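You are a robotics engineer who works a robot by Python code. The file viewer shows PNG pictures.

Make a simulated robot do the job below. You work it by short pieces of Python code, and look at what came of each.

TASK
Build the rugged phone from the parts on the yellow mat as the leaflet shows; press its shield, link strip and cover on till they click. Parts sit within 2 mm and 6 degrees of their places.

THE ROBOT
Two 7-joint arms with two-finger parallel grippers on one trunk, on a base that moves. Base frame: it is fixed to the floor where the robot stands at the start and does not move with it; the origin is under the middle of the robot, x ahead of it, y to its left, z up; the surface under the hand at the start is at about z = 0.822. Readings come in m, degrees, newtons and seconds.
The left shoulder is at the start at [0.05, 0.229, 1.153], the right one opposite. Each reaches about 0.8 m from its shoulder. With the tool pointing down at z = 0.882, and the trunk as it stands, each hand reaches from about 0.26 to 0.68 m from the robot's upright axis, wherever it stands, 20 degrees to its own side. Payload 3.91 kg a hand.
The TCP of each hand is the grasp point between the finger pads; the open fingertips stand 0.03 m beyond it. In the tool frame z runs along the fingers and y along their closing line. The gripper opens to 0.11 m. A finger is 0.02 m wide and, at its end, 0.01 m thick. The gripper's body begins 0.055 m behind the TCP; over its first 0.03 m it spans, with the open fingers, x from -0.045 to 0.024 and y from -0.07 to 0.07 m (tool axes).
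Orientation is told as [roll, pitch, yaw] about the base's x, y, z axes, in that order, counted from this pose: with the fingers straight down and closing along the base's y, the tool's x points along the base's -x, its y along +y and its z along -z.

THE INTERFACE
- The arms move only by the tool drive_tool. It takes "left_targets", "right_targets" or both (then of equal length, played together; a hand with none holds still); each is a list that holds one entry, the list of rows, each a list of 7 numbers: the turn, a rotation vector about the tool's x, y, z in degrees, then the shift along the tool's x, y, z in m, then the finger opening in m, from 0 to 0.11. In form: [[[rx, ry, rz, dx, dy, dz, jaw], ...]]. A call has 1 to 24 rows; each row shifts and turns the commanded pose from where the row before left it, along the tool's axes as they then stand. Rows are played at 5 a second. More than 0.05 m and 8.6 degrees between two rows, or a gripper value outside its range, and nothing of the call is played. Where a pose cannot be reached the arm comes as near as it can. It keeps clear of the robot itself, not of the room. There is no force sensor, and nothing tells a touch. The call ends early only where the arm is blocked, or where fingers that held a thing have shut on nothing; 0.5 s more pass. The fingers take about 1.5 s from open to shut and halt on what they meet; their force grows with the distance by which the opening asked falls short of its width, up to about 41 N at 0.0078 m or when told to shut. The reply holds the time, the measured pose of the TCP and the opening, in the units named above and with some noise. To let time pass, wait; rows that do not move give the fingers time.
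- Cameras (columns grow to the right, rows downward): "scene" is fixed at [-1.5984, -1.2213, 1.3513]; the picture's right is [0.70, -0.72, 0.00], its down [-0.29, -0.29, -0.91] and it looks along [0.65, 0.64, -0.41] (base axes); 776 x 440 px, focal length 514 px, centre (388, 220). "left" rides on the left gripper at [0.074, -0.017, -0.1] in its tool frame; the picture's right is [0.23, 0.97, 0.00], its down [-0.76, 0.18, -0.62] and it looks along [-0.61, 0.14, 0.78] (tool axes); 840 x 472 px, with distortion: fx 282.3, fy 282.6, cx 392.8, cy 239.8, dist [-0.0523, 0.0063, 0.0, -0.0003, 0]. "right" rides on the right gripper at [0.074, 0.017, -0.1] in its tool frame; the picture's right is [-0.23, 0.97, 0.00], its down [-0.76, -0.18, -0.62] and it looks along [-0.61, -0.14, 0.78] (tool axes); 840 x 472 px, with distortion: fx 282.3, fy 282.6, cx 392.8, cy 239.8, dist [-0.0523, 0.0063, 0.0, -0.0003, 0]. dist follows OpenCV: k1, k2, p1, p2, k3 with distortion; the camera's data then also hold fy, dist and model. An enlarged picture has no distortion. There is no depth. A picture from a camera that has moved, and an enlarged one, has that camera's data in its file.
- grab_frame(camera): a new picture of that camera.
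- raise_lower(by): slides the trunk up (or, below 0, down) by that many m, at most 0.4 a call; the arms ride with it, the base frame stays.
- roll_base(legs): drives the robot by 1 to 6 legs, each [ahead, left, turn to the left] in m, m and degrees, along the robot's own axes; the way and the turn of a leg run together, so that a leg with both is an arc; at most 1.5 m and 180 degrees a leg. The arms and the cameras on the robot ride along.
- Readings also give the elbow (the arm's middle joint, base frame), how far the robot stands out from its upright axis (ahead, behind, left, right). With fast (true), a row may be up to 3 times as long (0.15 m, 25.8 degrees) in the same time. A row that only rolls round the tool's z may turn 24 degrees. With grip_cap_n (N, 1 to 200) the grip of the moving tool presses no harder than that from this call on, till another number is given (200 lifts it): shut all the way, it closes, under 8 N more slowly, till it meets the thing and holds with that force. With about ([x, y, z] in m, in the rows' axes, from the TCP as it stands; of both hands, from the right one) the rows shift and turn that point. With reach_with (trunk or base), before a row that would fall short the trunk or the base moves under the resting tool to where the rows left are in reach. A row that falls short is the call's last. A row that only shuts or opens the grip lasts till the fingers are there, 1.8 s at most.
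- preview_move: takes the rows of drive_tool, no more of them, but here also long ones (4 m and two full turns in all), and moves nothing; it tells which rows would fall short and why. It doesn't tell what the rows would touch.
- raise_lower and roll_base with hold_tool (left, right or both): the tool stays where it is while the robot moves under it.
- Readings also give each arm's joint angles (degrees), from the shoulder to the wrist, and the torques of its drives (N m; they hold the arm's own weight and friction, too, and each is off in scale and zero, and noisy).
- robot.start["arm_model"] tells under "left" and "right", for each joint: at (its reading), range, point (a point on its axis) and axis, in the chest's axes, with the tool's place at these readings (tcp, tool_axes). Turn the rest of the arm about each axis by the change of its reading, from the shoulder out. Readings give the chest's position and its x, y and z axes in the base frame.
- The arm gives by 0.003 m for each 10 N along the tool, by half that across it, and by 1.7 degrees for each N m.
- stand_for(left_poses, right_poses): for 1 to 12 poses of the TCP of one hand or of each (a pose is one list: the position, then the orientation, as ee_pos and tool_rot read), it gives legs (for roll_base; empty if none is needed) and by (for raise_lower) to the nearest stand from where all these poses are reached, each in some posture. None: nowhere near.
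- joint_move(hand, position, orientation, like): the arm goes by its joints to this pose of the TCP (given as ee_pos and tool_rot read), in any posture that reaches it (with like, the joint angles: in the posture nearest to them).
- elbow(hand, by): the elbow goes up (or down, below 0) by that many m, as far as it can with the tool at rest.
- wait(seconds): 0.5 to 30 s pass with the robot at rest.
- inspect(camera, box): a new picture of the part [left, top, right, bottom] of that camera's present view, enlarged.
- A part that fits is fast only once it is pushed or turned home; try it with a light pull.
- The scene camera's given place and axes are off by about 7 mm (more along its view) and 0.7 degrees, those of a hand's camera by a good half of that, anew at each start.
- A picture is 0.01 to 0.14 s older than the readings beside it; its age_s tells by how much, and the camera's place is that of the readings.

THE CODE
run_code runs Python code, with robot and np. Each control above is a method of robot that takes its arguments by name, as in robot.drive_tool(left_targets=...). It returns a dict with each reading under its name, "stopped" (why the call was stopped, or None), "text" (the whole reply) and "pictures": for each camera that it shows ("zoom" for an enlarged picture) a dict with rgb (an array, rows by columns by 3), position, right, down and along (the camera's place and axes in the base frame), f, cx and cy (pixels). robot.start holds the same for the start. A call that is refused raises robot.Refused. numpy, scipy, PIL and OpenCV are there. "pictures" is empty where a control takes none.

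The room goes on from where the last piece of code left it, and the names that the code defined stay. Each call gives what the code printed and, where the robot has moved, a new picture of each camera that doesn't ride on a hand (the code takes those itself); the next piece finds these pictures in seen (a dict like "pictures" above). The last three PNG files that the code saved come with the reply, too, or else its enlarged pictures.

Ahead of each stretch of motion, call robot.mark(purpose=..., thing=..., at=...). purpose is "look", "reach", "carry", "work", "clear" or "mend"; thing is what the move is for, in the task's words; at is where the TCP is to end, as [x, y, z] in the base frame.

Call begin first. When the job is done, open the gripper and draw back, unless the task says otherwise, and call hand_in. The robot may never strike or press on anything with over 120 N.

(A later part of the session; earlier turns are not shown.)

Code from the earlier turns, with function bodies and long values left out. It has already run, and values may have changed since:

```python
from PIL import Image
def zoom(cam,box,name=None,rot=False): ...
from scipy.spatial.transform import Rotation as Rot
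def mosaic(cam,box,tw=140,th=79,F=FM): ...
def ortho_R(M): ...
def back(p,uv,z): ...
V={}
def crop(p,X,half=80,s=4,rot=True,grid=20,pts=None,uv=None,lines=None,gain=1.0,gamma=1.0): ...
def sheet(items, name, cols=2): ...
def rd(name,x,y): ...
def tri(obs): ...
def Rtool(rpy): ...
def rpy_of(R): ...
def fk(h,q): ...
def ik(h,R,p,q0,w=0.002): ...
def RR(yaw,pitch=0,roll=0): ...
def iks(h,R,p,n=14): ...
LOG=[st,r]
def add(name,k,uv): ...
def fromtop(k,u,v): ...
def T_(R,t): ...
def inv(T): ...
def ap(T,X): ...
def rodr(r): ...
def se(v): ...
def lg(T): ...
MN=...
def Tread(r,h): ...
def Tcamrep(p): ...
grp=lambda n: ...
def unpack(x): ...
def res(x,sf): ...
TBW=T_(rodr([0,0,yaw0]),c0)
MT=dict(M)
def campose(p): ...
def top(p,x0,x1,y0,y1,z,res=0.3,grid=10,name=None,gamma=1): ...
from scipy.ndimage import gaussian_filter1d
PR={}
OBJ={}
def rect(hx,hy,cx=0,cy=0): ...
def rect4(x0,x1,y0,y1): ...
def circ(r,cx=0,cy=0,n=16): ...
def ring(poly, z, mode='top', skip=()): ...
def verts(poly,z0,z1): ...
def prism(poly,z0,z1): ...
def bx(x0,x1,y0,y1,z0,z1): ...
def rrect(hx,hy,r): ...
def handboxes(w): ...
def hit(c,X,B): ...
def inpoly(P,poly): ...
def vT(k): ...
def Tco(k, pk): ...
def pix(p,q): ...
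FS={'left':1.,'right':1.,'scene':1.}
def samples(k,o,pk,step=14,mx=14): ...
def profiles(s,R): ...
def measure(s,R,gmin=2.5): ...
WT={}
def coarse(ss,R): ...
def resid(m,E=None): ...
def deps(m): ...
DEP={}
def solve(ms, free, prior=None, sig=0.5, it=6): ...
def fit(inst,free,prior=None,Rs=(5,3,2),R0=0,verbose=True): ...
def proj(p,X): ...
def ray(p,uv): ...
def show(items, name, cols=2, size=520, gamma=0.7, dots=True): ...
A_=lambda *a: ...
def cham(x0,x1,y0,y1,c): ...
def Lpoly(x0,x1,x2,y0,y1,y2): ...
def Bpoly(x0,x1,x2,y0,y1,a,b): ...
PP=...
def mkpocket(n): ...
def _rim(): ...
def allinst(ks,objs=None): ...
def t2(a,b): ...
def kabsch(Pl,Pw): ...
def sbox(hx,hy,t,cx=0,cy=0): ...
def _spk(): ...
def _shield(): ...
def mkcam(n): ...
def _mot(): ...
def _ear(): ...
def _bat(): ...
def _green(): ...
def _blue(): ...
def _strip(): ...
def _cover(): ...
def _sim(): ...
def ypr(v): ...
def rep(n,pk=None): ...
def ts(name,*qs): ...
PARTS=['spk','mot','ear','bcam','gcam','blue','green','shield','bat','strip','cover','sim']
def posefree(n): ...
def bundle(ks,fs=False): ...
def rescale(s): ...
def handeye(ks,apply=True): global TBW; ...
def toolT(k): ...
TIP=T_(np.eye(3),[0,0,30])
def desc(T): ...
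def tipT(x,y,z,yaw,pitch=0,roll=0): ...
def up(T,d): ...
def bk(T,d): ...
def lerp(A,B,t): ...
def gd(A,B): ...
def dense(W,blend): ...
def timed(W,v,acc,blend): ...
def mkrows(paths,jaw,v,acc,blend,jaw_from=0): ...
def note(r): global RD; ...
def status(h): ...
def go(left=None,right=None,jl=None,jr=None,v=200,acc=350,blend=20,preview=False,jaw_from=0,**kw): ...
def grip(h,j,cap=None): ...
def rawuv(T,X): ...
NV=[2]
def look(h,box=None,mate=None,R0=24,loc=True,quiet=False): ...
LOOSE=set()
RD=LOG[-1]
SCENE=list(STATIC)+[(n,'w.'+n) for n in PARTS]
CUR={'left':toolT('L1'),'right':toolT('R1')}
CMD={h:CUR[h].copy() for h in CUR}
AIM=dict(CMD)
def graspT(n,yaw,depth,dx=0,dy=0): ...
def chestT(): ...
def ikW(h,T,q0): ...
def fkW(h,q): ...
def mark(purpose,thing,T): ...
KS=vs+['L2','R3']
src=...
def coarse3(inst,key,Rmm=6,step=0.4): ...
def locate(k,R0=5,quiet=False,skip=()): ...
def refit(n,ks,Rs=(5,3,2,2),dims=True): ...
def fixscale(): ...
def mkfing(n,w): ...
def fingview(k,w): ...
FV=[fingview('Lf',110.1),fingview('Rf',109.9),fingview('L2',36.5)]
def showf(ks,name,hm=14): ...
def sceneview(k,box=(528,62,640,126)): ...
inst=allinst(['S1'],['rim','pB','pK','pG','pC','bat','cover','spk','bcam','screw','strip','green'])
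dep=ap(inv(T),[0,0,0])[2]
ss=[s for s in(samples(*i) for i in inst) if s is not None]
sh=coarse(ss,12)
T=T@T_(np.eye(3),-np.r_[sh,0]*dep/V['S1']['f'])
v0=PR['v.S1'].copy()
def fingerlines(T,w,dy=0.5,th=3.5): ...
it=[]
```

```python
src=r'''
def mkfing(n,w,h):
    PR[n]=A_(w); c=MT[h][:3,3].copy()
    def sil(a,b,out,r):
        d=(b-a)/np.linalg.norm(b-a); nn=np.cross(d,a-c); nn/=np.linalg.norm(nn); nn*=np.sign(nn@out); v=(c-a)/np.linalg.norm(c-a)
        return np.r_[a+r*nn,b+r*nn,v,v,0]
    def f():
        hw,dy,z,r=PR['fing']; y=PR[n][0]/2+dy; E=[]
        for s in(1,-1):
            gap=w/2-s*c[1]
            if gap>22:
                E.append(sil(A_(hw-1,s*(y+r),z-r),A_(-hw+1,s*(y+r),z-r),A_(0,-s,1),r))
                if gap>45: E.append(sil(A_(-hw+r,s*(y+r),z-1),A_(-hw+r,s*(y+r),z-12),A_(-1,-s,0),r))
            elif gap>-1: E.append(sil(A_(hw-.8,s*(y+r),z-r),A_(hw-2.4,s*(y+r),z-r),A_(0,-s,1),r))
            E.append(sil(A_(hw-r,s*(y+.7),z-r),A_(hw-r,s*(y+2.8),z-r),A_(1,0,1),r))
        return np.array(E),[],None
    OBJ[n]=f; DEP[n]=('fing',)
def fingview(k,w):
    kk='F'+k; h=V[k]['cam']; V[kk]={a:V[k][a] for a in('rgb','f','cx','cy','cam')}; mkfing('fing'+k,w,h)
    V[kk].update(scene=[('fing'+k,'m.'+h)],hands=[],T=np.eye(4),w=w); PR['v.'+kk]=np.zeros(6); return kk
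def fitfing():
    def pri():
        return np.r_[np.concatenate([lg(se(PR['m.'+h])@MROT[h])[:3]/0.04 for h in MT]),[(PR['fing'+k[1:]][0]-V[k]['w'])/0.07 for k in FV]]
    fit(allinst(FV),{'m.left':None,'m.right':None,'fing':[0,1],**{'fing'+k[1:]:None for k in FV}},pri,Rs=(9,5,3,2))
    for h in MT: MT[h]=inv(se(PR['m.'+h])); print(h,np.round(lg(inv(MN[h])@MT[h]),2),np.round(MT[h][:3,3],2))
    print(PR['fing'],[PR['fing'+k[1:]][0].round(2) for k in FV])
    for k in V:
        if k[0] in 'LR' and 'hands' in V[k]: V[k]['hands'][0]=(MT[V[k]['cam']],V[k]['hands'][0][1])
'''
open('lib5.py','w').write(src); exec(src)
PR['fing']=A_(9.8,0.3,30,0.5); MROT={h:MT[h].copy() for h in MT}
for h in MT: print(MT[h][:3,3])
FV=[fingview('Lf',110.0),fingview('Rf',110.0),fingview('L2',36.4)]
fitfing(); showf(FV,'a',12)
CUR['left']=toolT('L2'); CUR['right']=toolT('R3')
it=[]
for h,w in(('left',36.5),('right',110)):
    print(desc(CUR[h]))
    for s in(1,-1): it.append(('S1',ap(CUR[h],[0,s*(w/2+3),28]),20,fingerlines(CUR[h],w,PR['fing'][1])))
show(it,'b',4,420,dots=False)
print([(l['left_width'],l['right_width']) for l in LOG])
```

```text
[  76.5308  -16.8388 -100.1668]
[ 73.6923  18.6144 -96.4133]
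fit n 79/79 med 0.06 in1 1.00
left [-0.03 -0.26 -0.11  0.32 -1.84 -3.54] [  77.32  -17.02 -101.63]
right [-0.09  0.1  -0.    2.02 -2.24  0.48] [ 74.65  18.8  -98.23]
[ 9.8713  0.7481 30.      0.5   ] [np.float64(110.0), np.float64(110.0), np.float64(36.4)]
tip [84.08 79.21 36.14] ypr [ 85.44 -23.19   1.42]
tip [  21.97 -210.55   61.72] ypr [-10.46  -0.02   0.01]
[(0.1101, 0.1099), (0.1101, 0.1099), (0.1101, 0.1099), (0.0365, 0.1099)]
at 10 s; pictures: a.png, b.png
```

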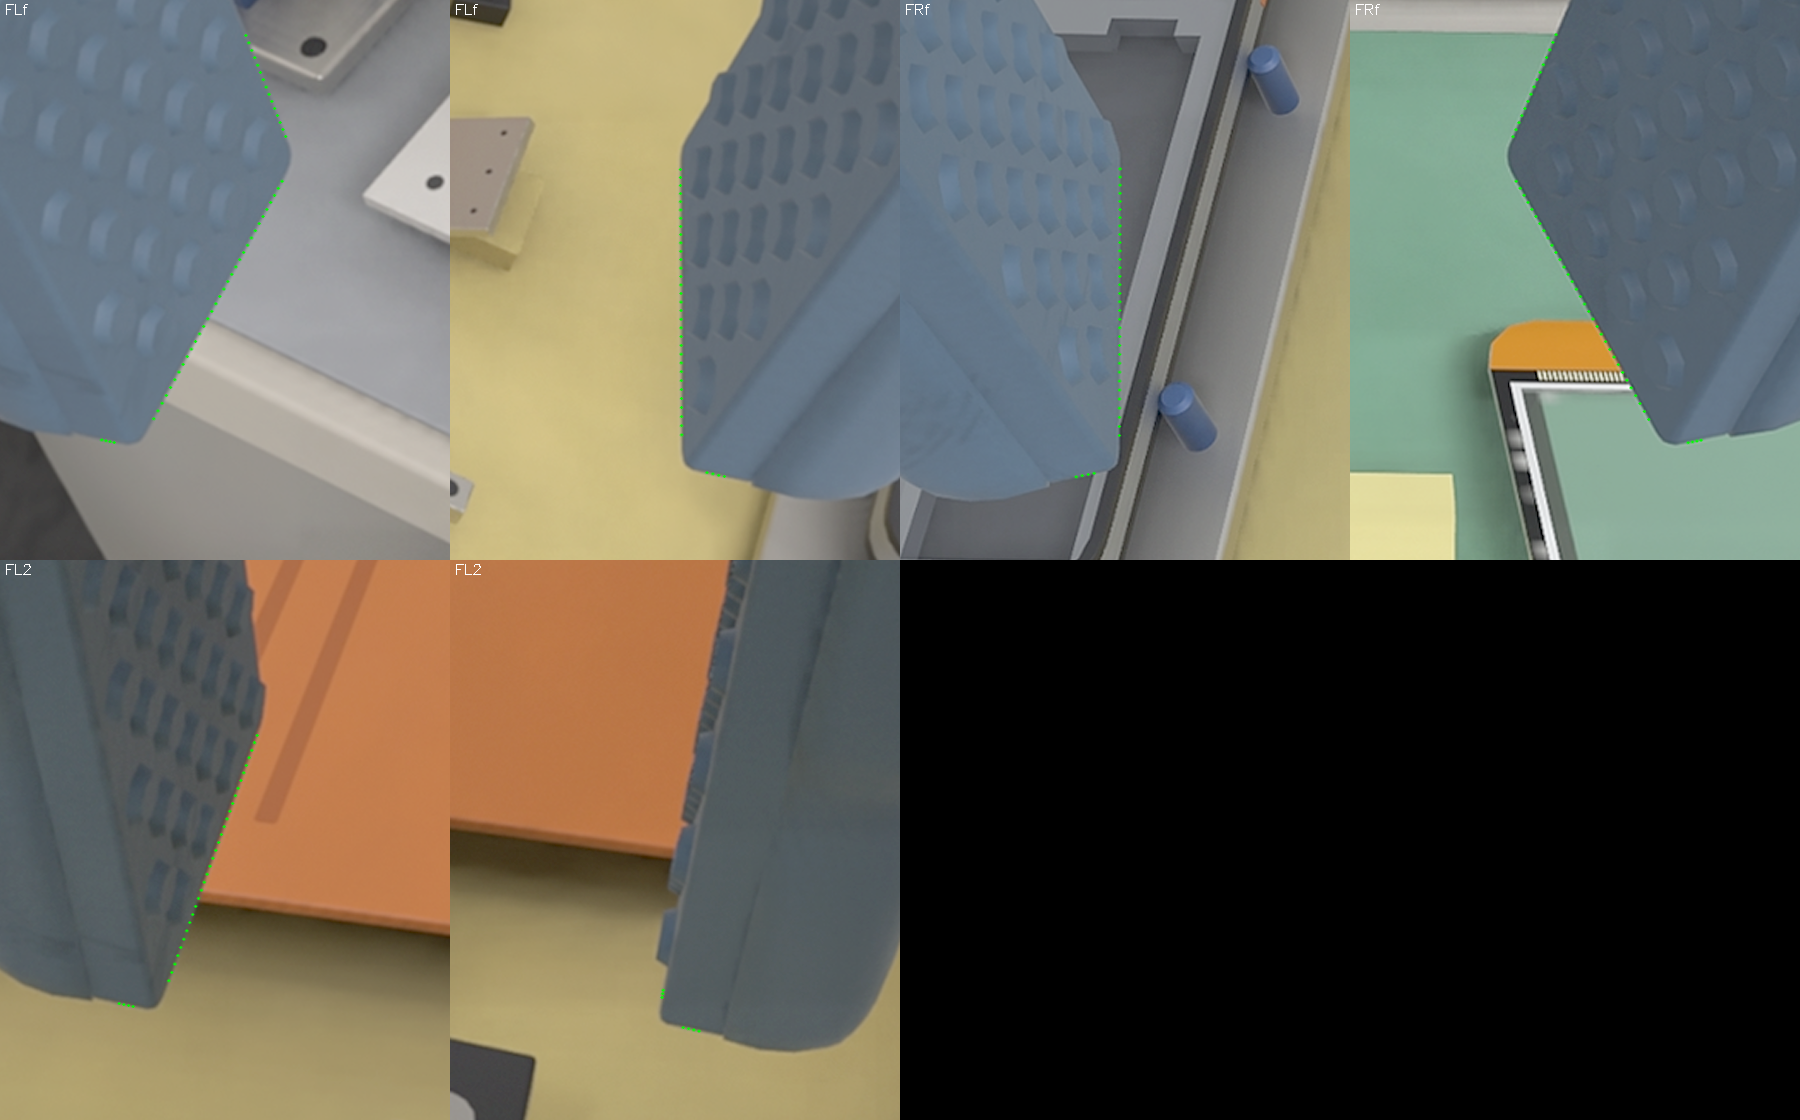

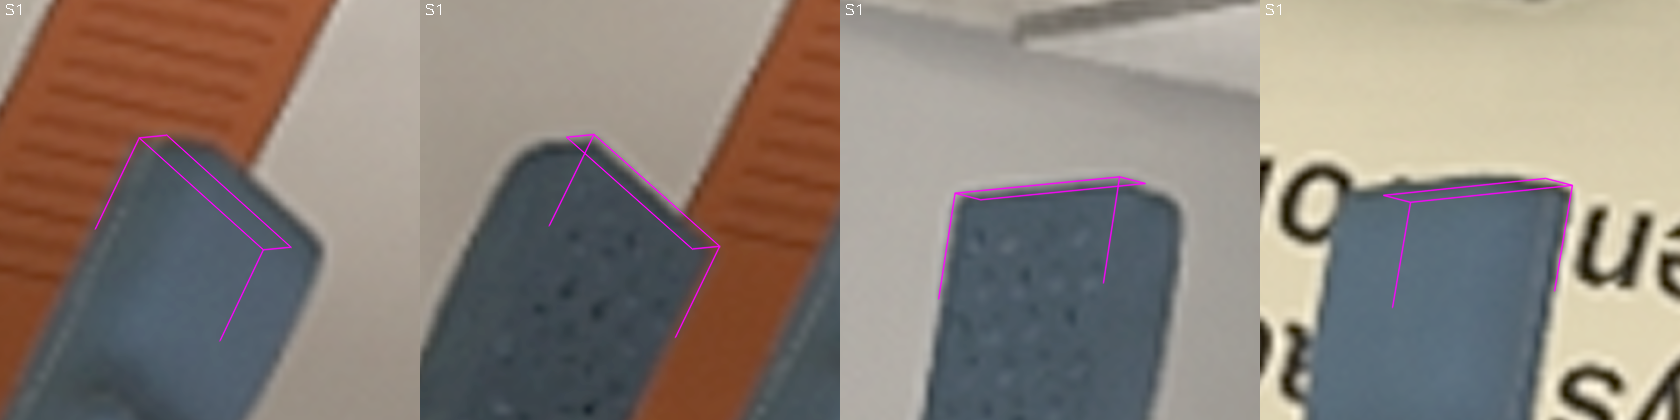

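```python
PR['fing'][1]=0.53
def fitfing():
    def pri():
        return np.r_[np.concatenate([lg(se(PR['m.'+h])@MROT[h])[:3]/0.04 for h in MT]),[(PR['fing'+k[1:]][0]-V[k]['w'])/(0.005 if V[k]['w']>109 else 5) for k in FV]]
    fit(allinst(FV),{'m.left':None,'m.right':None,'fing':[0],**{'fing'+k[1:]:None for k in FV}},pri,Rs=(9,5,3,2))
    for h in MT: MT[h]=inv(se(PR['m.'+h])); print(h,np.round(lg(inv(MN[h])@MT[h]),2),np.round(MT[h][:3,3],2))
    print(PR['fing'],[PR['fing'+k[1:]][0].round(2) for k in FV])
    for k in V:
        if k[0] in 'LR' and 'hands' in V[k]: V[k]['hands'][0]=(MT[V[k]['cam']],V[k]['hands'][0][1])
fitfing()
CUR['left']=toolT('L2'); CUR['right']=toolT('R3'); CMD={h:CUR[h].copy() for h in CUR}; AIM=dict(CMD)
src=r'''
def look(h,box=None,mate=None,R0=4,loc=True,quiet=False):
    k=h[0].upper()+str(NV[0]); NV[0]+=1
    p=mosaic(h,box or [100,0,700,300]); V[k]=p; p['rd']=RD; p['scene']=list(SCENE); p['mate']=mate; p['cmd']=CMD[h].copy()
    T=CUR[h]@MT[h]; T2=inv(TBW)@Tcamrep(p)@inv(MN[h])@MT[h]; T[:3,:3]=T2[:3,:3]
    if np.linalg.norm(T[:3,3]-T2[:3,3])>6: T=T2; R0=6
    PR['v.'+k]=lg(T); p['T']=T; o='left' if h=='right' else 'right'
    if mate is None: p['scene']=[(n,pk) for n,pk in p['scene'] if not(pk and pk[0]=='@' and pk[1]!=h[0])]
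    p['hands']=[(MT[h],RD[h+'_width']*1000),(inv(CUR[o])@T,RD[o+'_width']*1000)]
    if loc: locate(k,R0,quiet)
    return k
def whole(k,name,d=4): Image.fromarray(V[k]['rgb']).resize((V[k]['rgb'].shape[1]//d,V[k]['rgb'].shape[0]//d),Image.LANCZOS).rotate(180).save(name+'.png')
def tip(h): return (CUR[h]@TIP)[:3,3]
'''
open('lib6.py','w').write(src); exec(src)
refit('spk',KS)
G=graspT('spk',180,2.1,dx=-2.5); print(desc(G))
go(left=bk(G,9),v=120,acc=250)
k=look('left'); KS.append(k); refit('spk',KS); whole(k,'a')
```

```text
fit n 79/79 med 0.06 in1 1.00
left [-0.03 -0.26 -0.11  0.32 -1.92 -2.95] [  77.02  -16.95 -101.11]
right [-0.09  0.1  -0.    2.01 -2.31  1.06] [ 74.36  18.72 -97.73]
[ 9.8335  0.53   30.      0.5   ] [np.float64(110.0), np.float64(110.0), np.float64(36.69)]
fit n 300/301 med 0.18 in1 0.98
spk pos [ 82.72 102.56 -14.58] ypr [-94.37  22.9   -1.7 ] dim [12.98 13.42  6.94  5.61 -2.99  2.03  5.64  8.08  0.35]
tip [ 82.89 105.67 -15.54] ypr [ 85.63 -22.9    1.7 ]
left read tip [ 82.94 102.5   -6.28] ypr [ 85.39 -22.8    1.5 ] w 36.5 q [  90    7 -113   69  -92   89  -32] t 11.4
L4 n 984/1015 med 0.20 in1 0.95 tip [ 83.86 102.27  -7.9 ] ypr [ 85.37 -22.68   1.53] | vs aim [ 0.97  0.1  -0.65] [-0.22 -0.15 -0.33] | vs cmd [ 0.97  0.1  -0.65]
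fit n 422/426 med 0.19 in1 0.96
spk pos [ 82.74 102.57 -14.59] ypr [-94.33  22.91  -1.88] dim [12.98 13.42  6.89  5.58 -2.99  2.02  5.63  8.07  0.34]
at 11 s; pictures: scene, a.png
```

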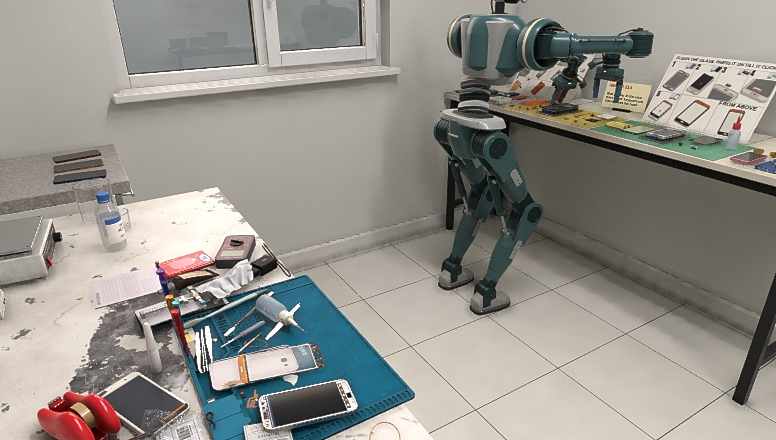

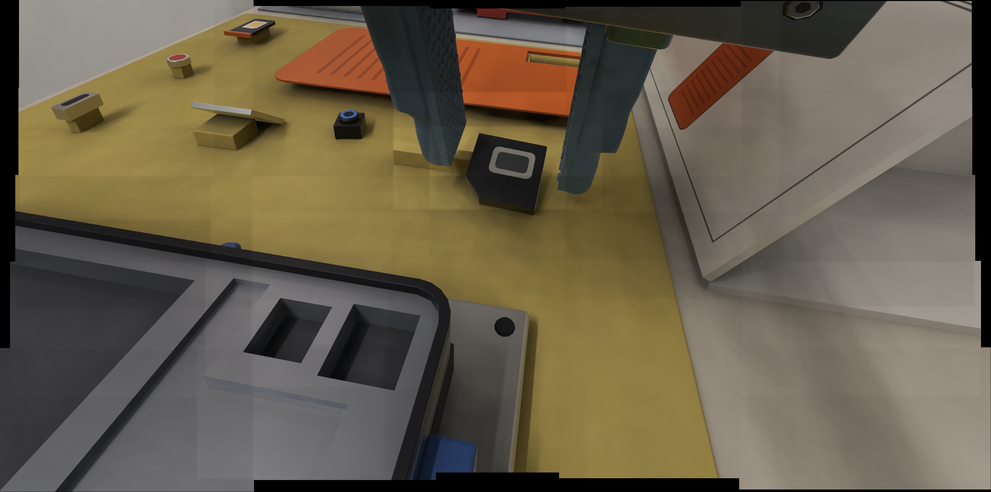

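```python
G=graspT('spk',180,2.1,dx=-2.5)
go(left=G,v=60,acc=120)
k=look('left'); KS.append(k)
def rel(n,h): print('tool in',n,desc(inv(se(PR['w.'+n]))@CUR[h]))
rel('spk','left')
kr=look('right',[560,0,840,200]); 
show([(k,tip('left'),32),(kr,tip('left'),60,fingerlines(CUR['left'],36.7))],'a',2,(700,600))
```

```text
left read tip [ 82.73 106.52 -14.25] ypr [ 85.79 -22.9    2.  ] w 36.5 q [  90    7 -113   68  -92   89  -32] t 12.4
L5 n 966/995 med 0.20 in1 0.91 tip [ 83.02 106.63 -15.33] ypr [ 85.94 -22.89   1.99] | vs aim [0.11 0.95 0.22] [-0.01  0.1   0.31] | vs cmd [ 1.12  1.03 -0.44]
tool in spk tip [-3.46  0.04 -2.26] ypr [-179.76    0.03    0.21]
R6 n 557/571 med 0.10 in1 0.99 tip [  21.58 -210.37   62.29] ypr [-10.47  -0.04   0.01] | vs aim [-0.11  0.06  0.07] [ 0.   -0.02 -0.  ] | vs cmd [-0.11  0.06  0.07]
at 12 s; pictures: scene, a.png
```

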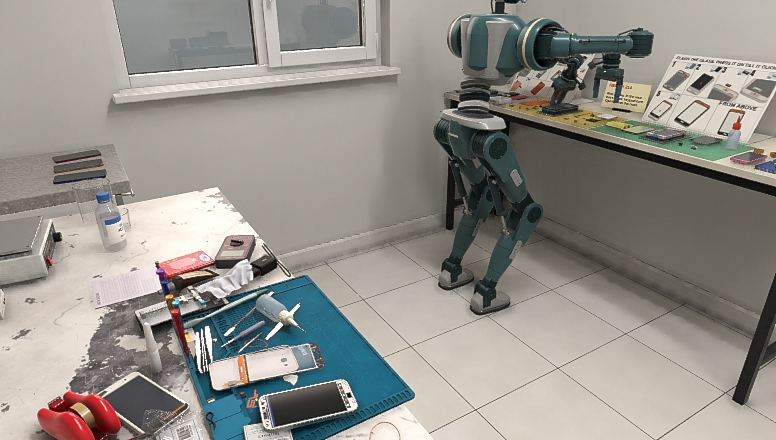

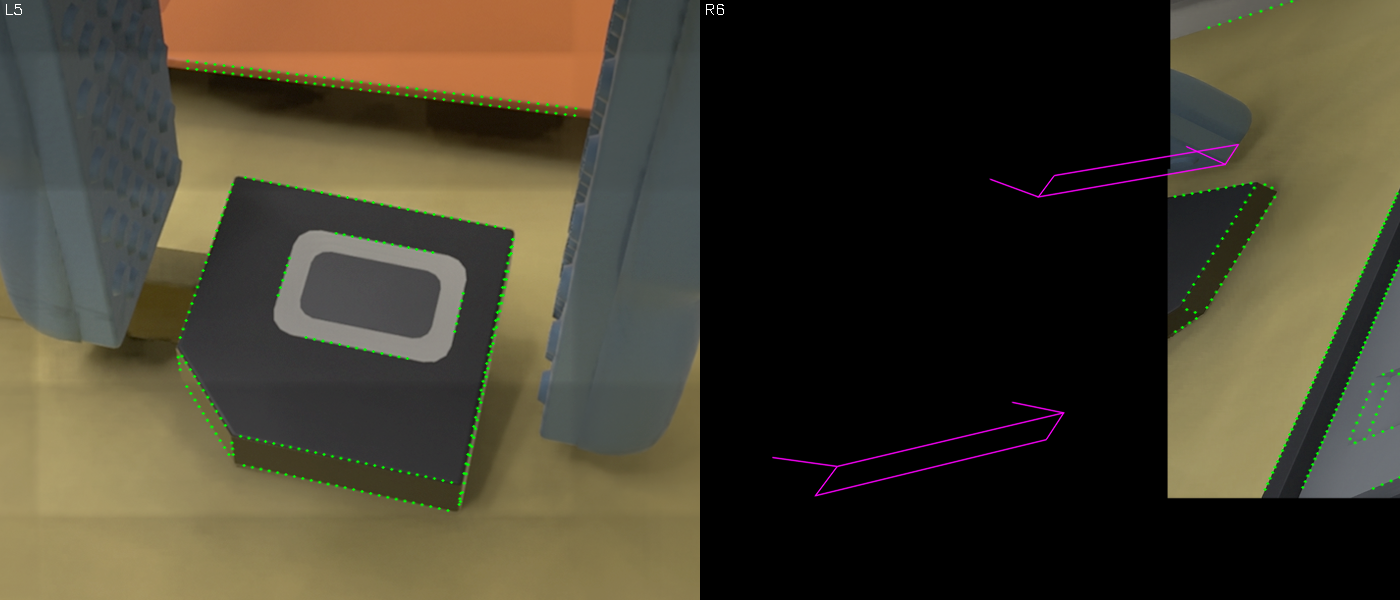

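```python
src=r'''
def setscene(n,pk):
    global SCENE
    SCENE=[s for s in SCENE if s[0]!=n]+([(n,pk)] if pk!='gone' else [])
def take(n,h,src='w.'):
    pk='@'+h[0]+'.'+n; PR[pk]=lg(inv(CUR[h])@se(PR[src+n])); setscene(n,pk); return pk
def fitheld(n,ks,h,R=1.6,rot=0.3,tr=1.0):
    pk='@'+h[0]+'.'+n; inst=[(k,n,pk) for k in ks]; T0=se(PR[pk])
    if R:
        ss=[samples(*inst[0])]; f=V[ks[0]]['f']; T=Tco(ks[0],pk); sh=coarse(ss,int(R*f/T[2,3]))
        PR[pk][3:]+=MT[h][:3,:3]@np.r_[sh*T[2,3]/f,0]
    out=fit(inst,{pk:None},prior=lambda:lg(inv(T0)@se(PR[pk]))/np.r_[np.ones(3)*rot,np.ones(3)*tr],Rs=(8,5,3,2),verbose=False)
    print('held',out,'| tool in part',desc(inv(se(PR[pk]))))
    W=CUR[h]@se(PR[pk]); print('part at',np.round(W[:3,3],2),'ypr',np.round(ypr(lg(W)),2)); return W
def toolfor(n,h,x,y,z,yaw=0,pitch=0,roll=0): return T_(Rot.from_euler('ZYX',[yaw,pitch,roll],degrees=True).as_matrix(),[x,y,z])@inv(se(PR['@'+h[0]+'.'+n]))
'''
open('lib7.py','w').write(src); exec(src)
grip('left',24,cap=6)
take('spk','left')
k=look('left'); fitheld('spk',[k],'left',rot=1)
show([(k,tip('left'),32)],'a',1,(800,700))
```

```text
left read tip [ 82.73 106.52 -14.35] ypr [ 85.79 -22.9    2.  ] w 26.5 q [  90    7 -113   68  -92   89  -32] t 14.0
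L7 n 822/851 med 0.20 in1 0.91 tip [ 83.01 106.68 -15.51] ypr [ 85.94 -22.88   1.98] | vs aim [0.1  0.99 0.04] [-0.02  0.1   0.31] | vs cmd [ 1.11  1.07 -0.62]
held n 89/90 med 0.10 in1 0.96 | tool in part tip [-3.41  0.07 -2.38] ypr [-179.86    0.17    0.14]
part at [ 82.71 102.61 -14.65] ypr [-94.22  23.05  -1.91]
at 14 s; pictures: scene, a.png
```

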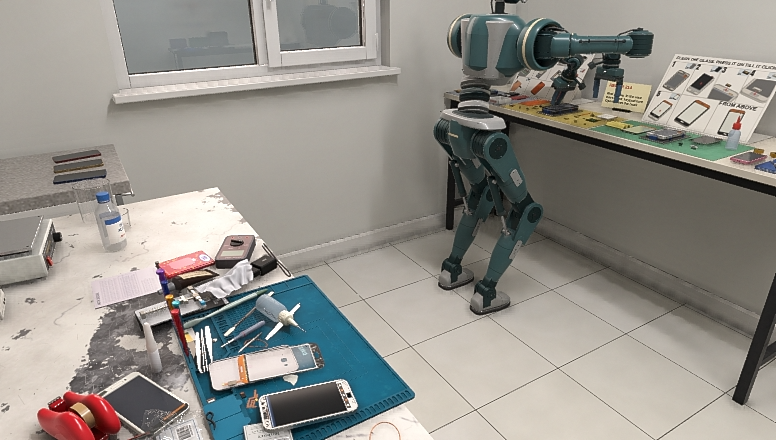

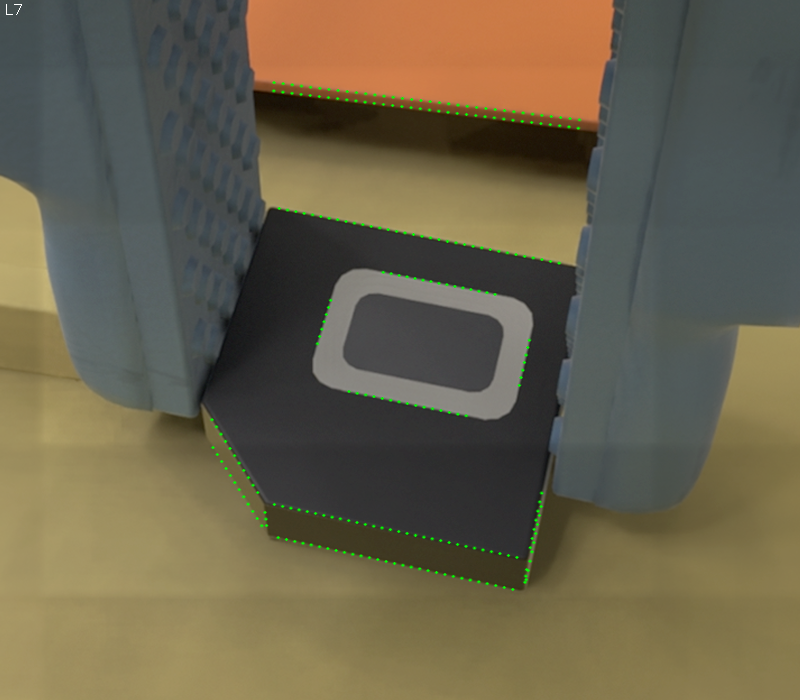

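```python
P=toolfor('spk','left',-62,-20,5.6+5); print(desc(P))
mark('carry','speaker',toolfor('spk','left',-62,-20,5))
go(left=[up(CUR['left'],52),up(P,26),P],v=170,acc=300,blend=22)
kl=look('left'); kr=look('right',[500,0,840,200],mate=kl); KS.append(kl)
fitheld('spk',[kl],'left')
whole(kl,'a'); show([(kl,tip('left'),32)],'b',1,(800,700))
```

```text
tip [-65.41 -19.93   8.22] ypr [-179.86    0.17    0.14]
left read tip [-65.64 -19.15   8.97] ypr [-179.81    0.1     0.3 ] w 26.5 q [  92   11 -106  103  -92   74   93] t 18.4
L8 n 815/904 med 0.42 in1 0.82 tip [-65.38 -19.76   7.58] ypr [-179.77    0.24    0.13] | vs aim [ 0.03  0.17 -0.64] [ 0.01 -0.07  0.08] | vs cmd [ 1.08  1.38 -0.84]
R9 n 614/630 med 0.10 in1 0.99 tip [  21.48 -210.42   62.39] ypr [-10.47  -0.07  -0.  ] | vs aim [-0.22  0.01  0.17] [-0.02 -0.05 -0.01] | vs cmd [-0.22  0.01  0.17]
held n 85/90 med 0.48 in1 0.79 | tool in part tip [-3.62  0.01 -2.62] ypr [-179.7     0.24   -0.04]
part at [-61.76 -19.77  10.2 ] ypr [-0.07 -0.   -0.17]
at 18 s; pictures: scene, a.png, b.png
```

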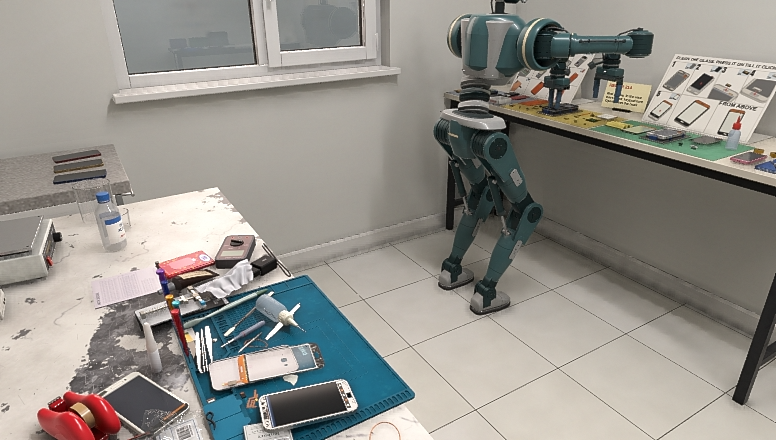

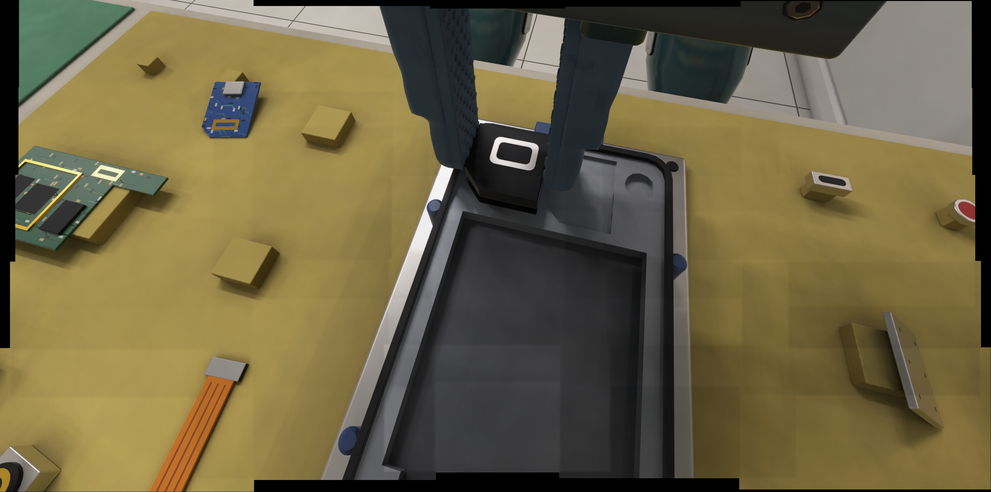

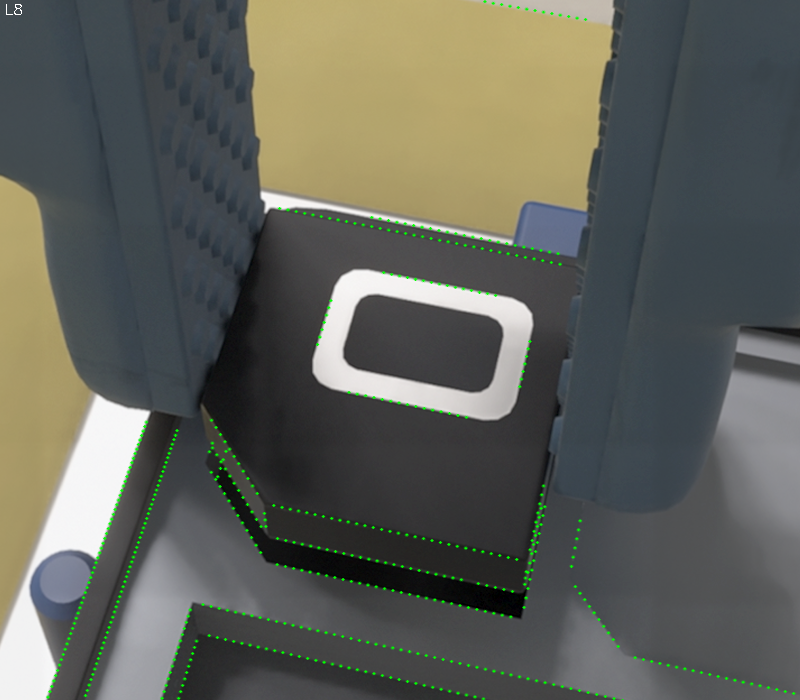

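```python
src=r'''
FIXD={'blue':{3:1.0},'green':{4:1.0},'strip':{6:0.4},'cover':{2:1.0},'mot':{1:3.4}}
def bundle(ks,fs=False,skip=()):
    inst=[i for i in allinst(ks) if (i[2] is None or i[2][0]!='@') and i[1] not in skip]
    free={'v.'+k:None for k in ks}; objs={i[1] for i in inst}
    for o in objs:
        free[o]=[i for i in range(len(PR[o])) if i not in FIXD.get(o,{})]
        for i,v in FIXD.get(o,{}).items(): PR[o][i]=v
    for _,o,pk in inst:
        if pk: free[pk]=posefree(o)
    d0={o:PR[o].copy() for o in objs}; nom=dict(pG=(67,25),pC=(50,25),pE=(73,-8),pK=(-62,-20),pU=(-62,8))
    pri=lambda: np.r_[np.concatenate([(PR[o]-d0[o])*1.0 for o in objs]),np.ravel([[PR[n][:2].mean()-nom[n][0],PR[n][2:4].mean()-nom[n][1]] for n in nom])*100]
    fit(inst,free,pri,Rs=(2.5,2))
def byobj(): print({m['o']:(len(m['I']),round(float(np.median(np.abs(resid(m)))),2)) for m in fit.ms if len(m['I'])})
def fitheld(n,ks,h,R=1.6,rot=0.05,tr=1.0,dep=0.01):
    pk='@'+h[0]+'.'+n; inst=[(k,n,pk) for k in ks]; T0=se(PR[pk])
    if R:
        ss=[samples(*inst[0])]; f=V[ks[0]]['f']; T=Tco(ks[0],pk); sh=coarse(ss,int(R*f/T[2,3]))
        d=MT[h][:3,:3]@np.r_[sh*T[2,3]/f,0]; v=PR[pk][3:]-MT[h][:3,3]; PR[pk][3:]+=d-v*d[2]/v[2]
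    out=fit(inst,{pk:None},prior=lambda:lg(inv(T0)@se(PR[pk]))/np.r_[rot,rot,2,tr,tr,dep],Rs=(8,5,3,2),verbose=False)
    print('held',out,'| tool in part',desc(inv(se(PR[pk]))))
    return partat(n,h)
def partat(n,h):
    W=CUR[h]@se(PR['@'+h[0]+'.'+n]); print('part at',np.round(W[:3,3],2),'ypr',np.round(ypr(lg(W)),2)); return W
'''
open('lib8.py','w').write(src); exec(src)
WT['mat']=0.25
locate('L8',0); byobj()
for n in('blue','green','strip'): refit(n,KS,dims=False)
bundle(KS); bundle(KS)
for k in('L5','L7','L8'): locate(k,0); byobj()
# focal length check
for h,ks in(('left',['L2','L5','L8']),('right',['R3','R1'])):
    for fs in(0.998,0.999,1.0,1.001,1.002):
        FS[h]=fs; o=[]
        for k in ks:
            v0=PR['v.'+k].copy(); inst=allinst([k],['pG','pC','pE','pB','pK','rim','screw','mot','bcam','gcam'])
            fit(inst,{'v.'+k:None},Rs=(5,2.5,2),verbose=False); r_=np.concatenate([resid(m) for m in fit.ms]); o.append(round(float(np.mean(np.minimum(np.abs(r_),1))),3)); PR['v.'+k]=v0; V[k]['T']=vT(k)
        print(h,fs,o)
    FS[h]=1.
PR['@l.spk']=lg(inv(toolT('L7'))@se(PR['w.spk'])); CUR['left']=toolT('L7'); fitheld('spk',['L7'],'left')
CUR['left']=toolT('L8'); fitheld('spk',['L8'],'left');
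```

```text
L8 n 813/904 med 0.40 in1 0.82 tip [-65.39 -19.76   7.57] ypr [-179.77    0.24    0.13] | vs aim [ 0.03  0.17 -0.65] [ 0.01 -0.07  0.08] | vs cmd [ 1.08  1.39 -0.84]
{'pB': (92, 0.12), 'pU': (46, 0.15), 'pK': (27, 0.2), 'pV': (20, 0.11), 'rim': (144, 0.54), 'screw': (8, 0.21), 'mat': (55, 0.86), 'mot': (13, 0.36), 'ear': (62, 0.91), 'gcam': (32, 0.4), 'blue': (70, 0.3), 'green': (50, 0.68), 'shield': (107, 0.92), 'strip': (87, 0.23)}
fit n 238/243 med 0.22 in1 0.96
blue pos [ -75.95 -157.62  -20.48] ypr [13.55 14.94  0.45] dim [14.2  11.    5.12  0.01  8.52 -0.08  2.83  6.17]
fit n 457/471 med 0.33 in1 0.93
green pos [ -19.37 -190.41  -17.47] ypr [-0.07  0.26 -0.56] dim [ 17.56  33.56  -9.47  14.57   0.15   1.69 -16.57  12.51  14.42   1.08 -13.46   8.52   2.57   6.07]
fit n 453/455 med 0.12 in1 0.98
strip pos [ 61.09 -92.16 -23.  ] ypr [3.95 0.06 0.45] dim [45.    2.51  5.98  1.98  4.47 -0.32  0.  ]
fit n 9225/9737 med 0.17 in1 0.95
fit n 9177/9672 med 0.17 in1 0.95
L5 n 967/995 med 0.13 in1 0.96 tip [ 83.   106.63 -15.32] ypr [ 85.94 -22.9    1.99] | vs aim [148.41 126.56 -23.53] [ 17.48  19.12 -92.43] | vs cmd [149.47 127.77 -23.73]
{'pG': (79, 0.09), 'pC': (77, 0.08), 'pM': (112, 0.11), 'pB': (49, 0.06), 'rim': (109, 0.06), 'screw': (13, 0.29), 'mat': (59, 0.37), 'spk': (129, 0.15), 'mot': (22, 0.23), 'ear': (71, 0.36), 'bcam': (62, 0.2), 'shield': (49, 0.23), 'cover': (66, 0.24), 'sim': (70, 0.07)}
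L7 n 820/850 med 0.12 in1 0.97 tip [ 82.99 106.67 -15.48] ypr [ 85.94 -22.89   1.98] | vs aim [148.41 126.6  -23.7 ] [ 17.48  19.11 -92.43] | vs cmd [149.46 127.82 -23.89]
{'pG': (79, 0.09), 'pC': (77, 0.08), 'pM': (110, 0.12), 'pB': (49, 0.07), 'rim': (111, 0.06), 'screw': (13, 0.19), 'mat': (62, 0.35), 'mot': (22, 0.23), 'ear': (69, 0.39), 'bcam': (61, 0.16), 'shield': (49, 0.25), 'cover': (48, 0.2), 'sim': (70, 0.08)}
L8 n 850/1003 med 0.23 in1 0.90 tip [-65.4  -19.74   7.59] ypr [-179.78    0.25    0.14] | vs aim [ 0.01  0.19 -0.62] [-0.01 -0.08  0.07] | vs cmd [ 1.06  1.4  -0.82]
{'pB': (92, 0.12), 'pU': (46, 0.1), 'pK': (26, 0.11), 'pV': (20, 0.13), 'rim': (144, 0.17), 'screw': (8, 0.1), 'mat': (55, 0.3), 'mot': (13, 0.17), 'ear': (64, 0.5), 'gcam': (32, 0.09), 'blue': (88, 0.19), 'green': (91, 0.7), 'shield': (97, 0.44), 'strip': (74, 0.2)}
left 0.998 [0.207, 0.159, 0.288]
left 0.999 [0.184, 0.146, 0.206]
left 1.0 [0.174, 0.142, 0.192]
left 1.001 [0.179, 0.148, 0.208]
left 1.002 [0.192, 0.164, 0.234]
right 0.998 [0.124, 0.137]
right 0.999 [0.117, 0.128]
right 1.0 [0.118, 0.124]
right 1.001 [0.126, 0.123]
right 1.002 [0.14, 0.126]
held n 89/90 med 0.11 in1 0.96 | tool in part tip [-3.43  0.06 -2.41] ypr [-179.87    0.04    0.08]
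part at [ 82.71 102.58 -14.6 ] ypr [-94.2   22.93  -1.96]
held n 87/89 med 0.64 in1 0.72 | tool in part tip [-3.52  0.02 -2.41] ypr [-179.64    0.04    0.07]
part at [-61.89 -19.77  10.02] ypr [-0.14 -0.21 -0.07]
at 18 s; pictures: none, as the robot has not moved
```

```python
def sh(h,d,yaw=0):
    c=tip(h); return T_(np.eye(3),np.array(d,float)+c)@T_(rodr([0,0,yaw]),[0,0,0])@T_(np.eye(3),-c)@CUR[h]
go(left=sh('left',[-0.07,-0.25,-3.6]),v=30,acc=60)
k=look('left',R0=2); fitheld('spk',[k],'left');
```

```text
left read tip [-65.32 -19.17   5.67] ypr [-179.81    0.1     0.3 ] w 26.5 q [  92   10 -106  103  -92   74   93] t 19.1
L10 n 836/978 med 0.22 in1 0.90 tip [-65.25 -19.58   5.48] ypr [-179.84    0.24    0.12] | vs aim [0.22 0.41 1.49] [ 0.02  0.01 -0.06] | vs cmd [1.29 1.8  0.67]
held n 88/88 med 0.35 in1 0.68 | tool in part tip [-3.49  0.06 -2.41] ypr [-179.88    0.05    0.07]
part at [-61.77 -19.63   7.91] ypr [ 0.04 -0.19 -0.05]
at 19 s; pictures: scene, 333_zoom.png, 334_zoom.png, 335_zoom.png
```

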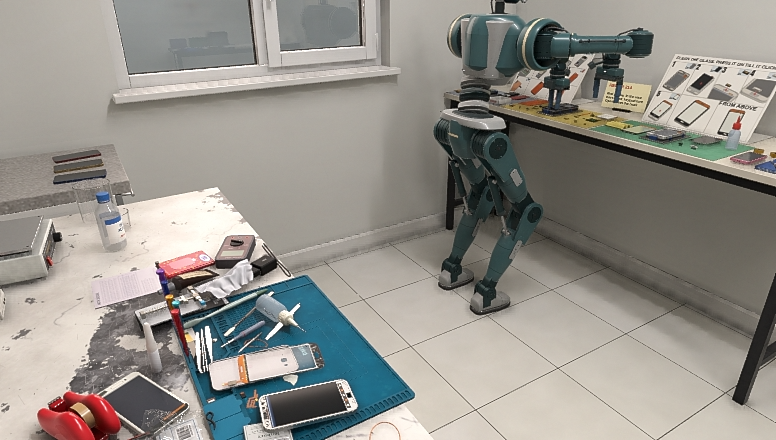

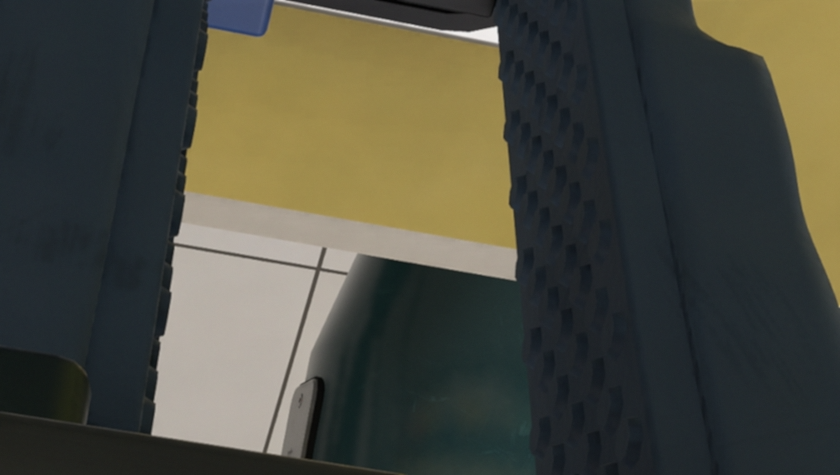

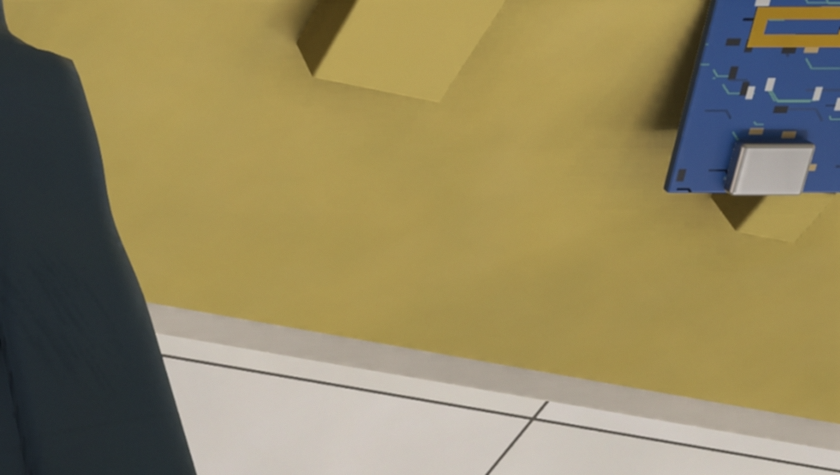

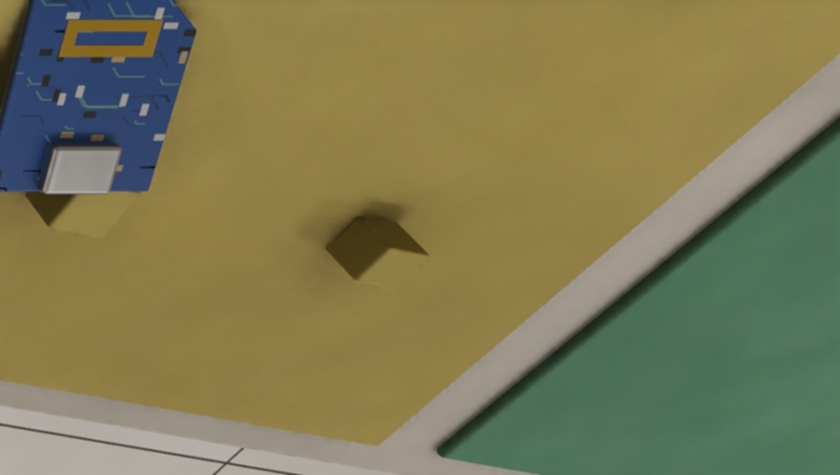

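```python
def tiny(): Image.new('RGB',(8,8)).save('z.png')
note(robot.wait(seconds=0.5)); status('left')
k=look('left',R0=2); fitheld('spk',[k],'left'); show([(k,tip('left'),32)],'a',1,(700,600))
```

```text
left read tip [-65.3  -19.27   5.67] ypr [-179.91    0.1     0.3 ] w 26.5 q [  92   10 -106  103  -92   74   93] t 19.6
L11 n 834/978 med 0.22 in1 0.91 tip [-65.29 -19.64   5.14] ypr [-179.85    0.24    0.12] | vs aim [0.18 0.35 1.15] [ 0.02  0.   -0.06] | vs cmd [1.25 1.74 0.33]
held n 85/85 med 0.28 in1 0.71 | tool in part tip [-3.48  0.06 -2.41] ypr [-179.86    0.06    0.07]
part at [-61.82 -19.69   7.57] ypr [ 0.01 -0.18 -0.06]
at 20 s; pictures: scene, a.png
```

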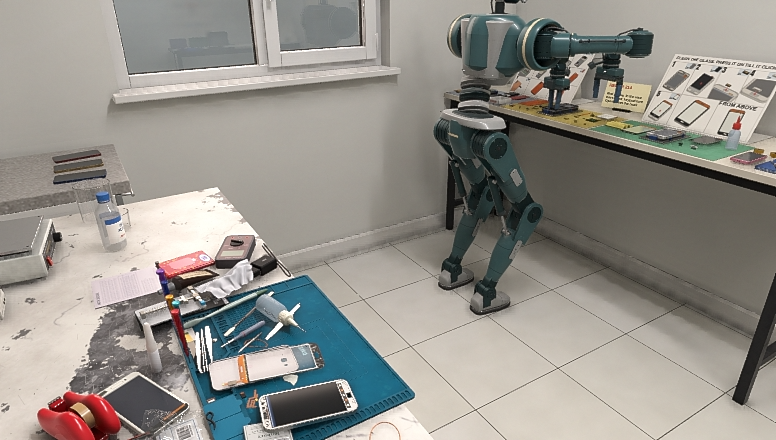

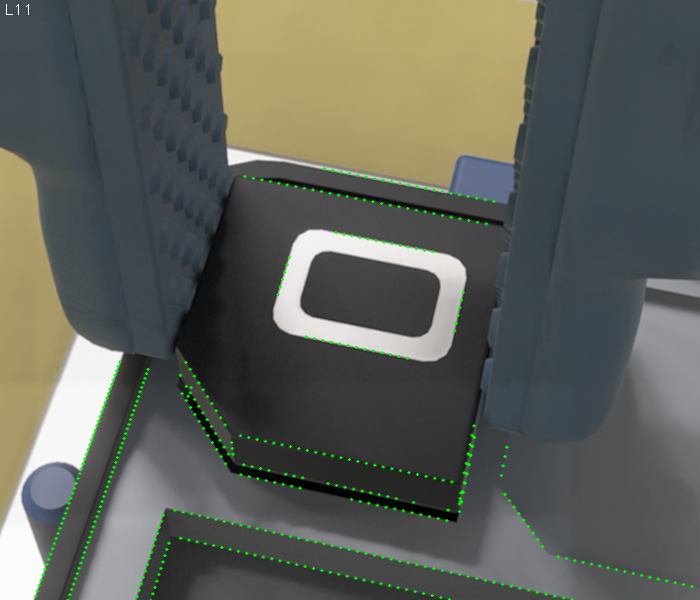

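```python
_mk=mkrows; REST=[2]
def mkrows(paths,jaw,v,acc,blend,jaw_from=0):
    rows,n=_mk(paths,jaw,v,acc,blend,jaw_from)
    for h in rows: rows[h]+=[[0.,0,0,0,0,0,rows[h][-1][6]]]*REST[0]
    return rows,n+REST[0]
go(left=sh('left',[-0.2,-0.4,-1.2]),v=30,acc=60)
k=look('left',R0=2); partat('spk','left'); tiny()
print([(l['chest position'],l['trunk travel left (down, up)']) for l in LOG[-6:]])
for l in LOG[-4:]: print(l['left_joint angles'],l['left_joint torques'])
```

```text
left read tip [-65.78 -19.81   3.67] ypr [-179.81    0.1     0.3 ] w 26.5 q [  92   10 -107  102  -92   74   93] t 20.5
L12 n 836/972 med 0.24 in1 0.90 tip [-65.21 -19.62   3.83] ypr [-179.84    0.25    0.12] | vs aim [ 0.28  0.42 -0.11] [ 0.   -0.01  0.  ] | vs cmd [1.53 2.15 0.22]
part at [-61.74 -19.68   6.25] ypr [ 0.02 -0.19 -0.05]
[([0.1855, -0.0302, 1.1513], [-0.373, 0.13]), ([0.1855, -0.0302, 1.1513], [-0.373, 0.13]), ([0.1855, -0.0301, 1.1515], [-0.373, 0.13]), ([0.1855, -0.0302, 1.1515], [-0.373, 0.13]), ([0.1855, -0.0302, 1.1515], [-0.373, 0.13]), ([0.1855, -0.0302, 1.1515], [-0.373, 0.13])]
[91.9, 10.6, -106.4, 102.7, -92.0, 73.8, 92.7] [12.18, 0.18, 5.82, 0.73, -0.19, -0.1, -0.08]
[91.7, 10.5, -106.5, 102.6, -92.2, 73.6, 92.7] [12.4, -0.23, 5.97, 0.9, -0.22, -0.09, 0.01]
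[91.7, 10.5, -106.5, 102.6, -92.2, 73.6, 92.7] [12.88, 0.13, 6.07, 0.95, -0.13, -0.02, -0.03]
[91.6, 10.5, -106.7, 102.5, -92.3, 73.5, 92.7] [12.42, -0.12, 6.11, 0.99, -0.14, -0.03, -0.05]
at 21 s; pictures: scene, z.png
```

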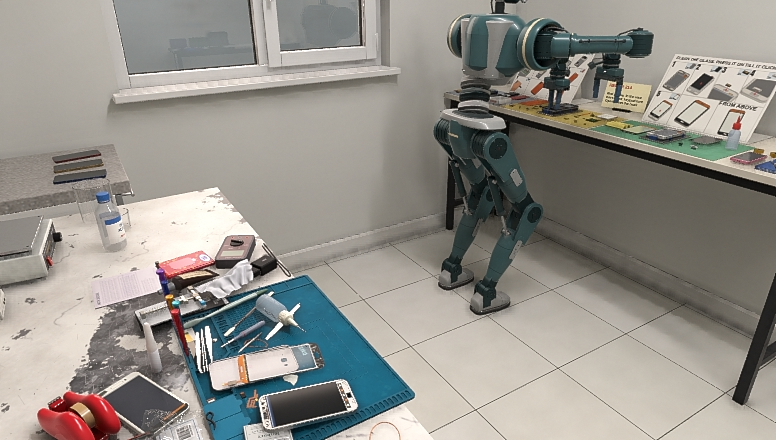

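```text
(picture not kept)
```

```python
go(left=sh('left',[-0.35,-0.45,-0.1]),v=30,acc=200)
k=look('left',R0=2); partat('spk','left'); tiny()
```

```text
left read tip [-65.85 -20.75   5.17] ypr [-179.91    0.1     0.3 ] w 26.5 q [  92   10 -107  102  -92   74   93] t 21.2
L13 n 825/964 med 0.24 in1 0.91 tip [-65.84 -20.63   3.84] ypr [-179.86    0.26    0.12] | vs aim [-0.28 -0.56  0.11] [ 0.   -0.01 -0.02] | vs cmd [1.26 1.59 0.33]
part at [-62.36 -20.68   6.26] ypr [-0.01 -0.2  -0.05]
at 21 s; pictures: scene, z.png
```

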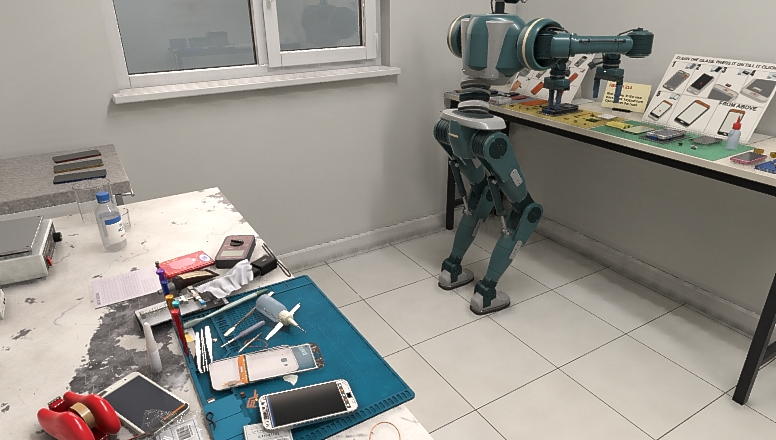

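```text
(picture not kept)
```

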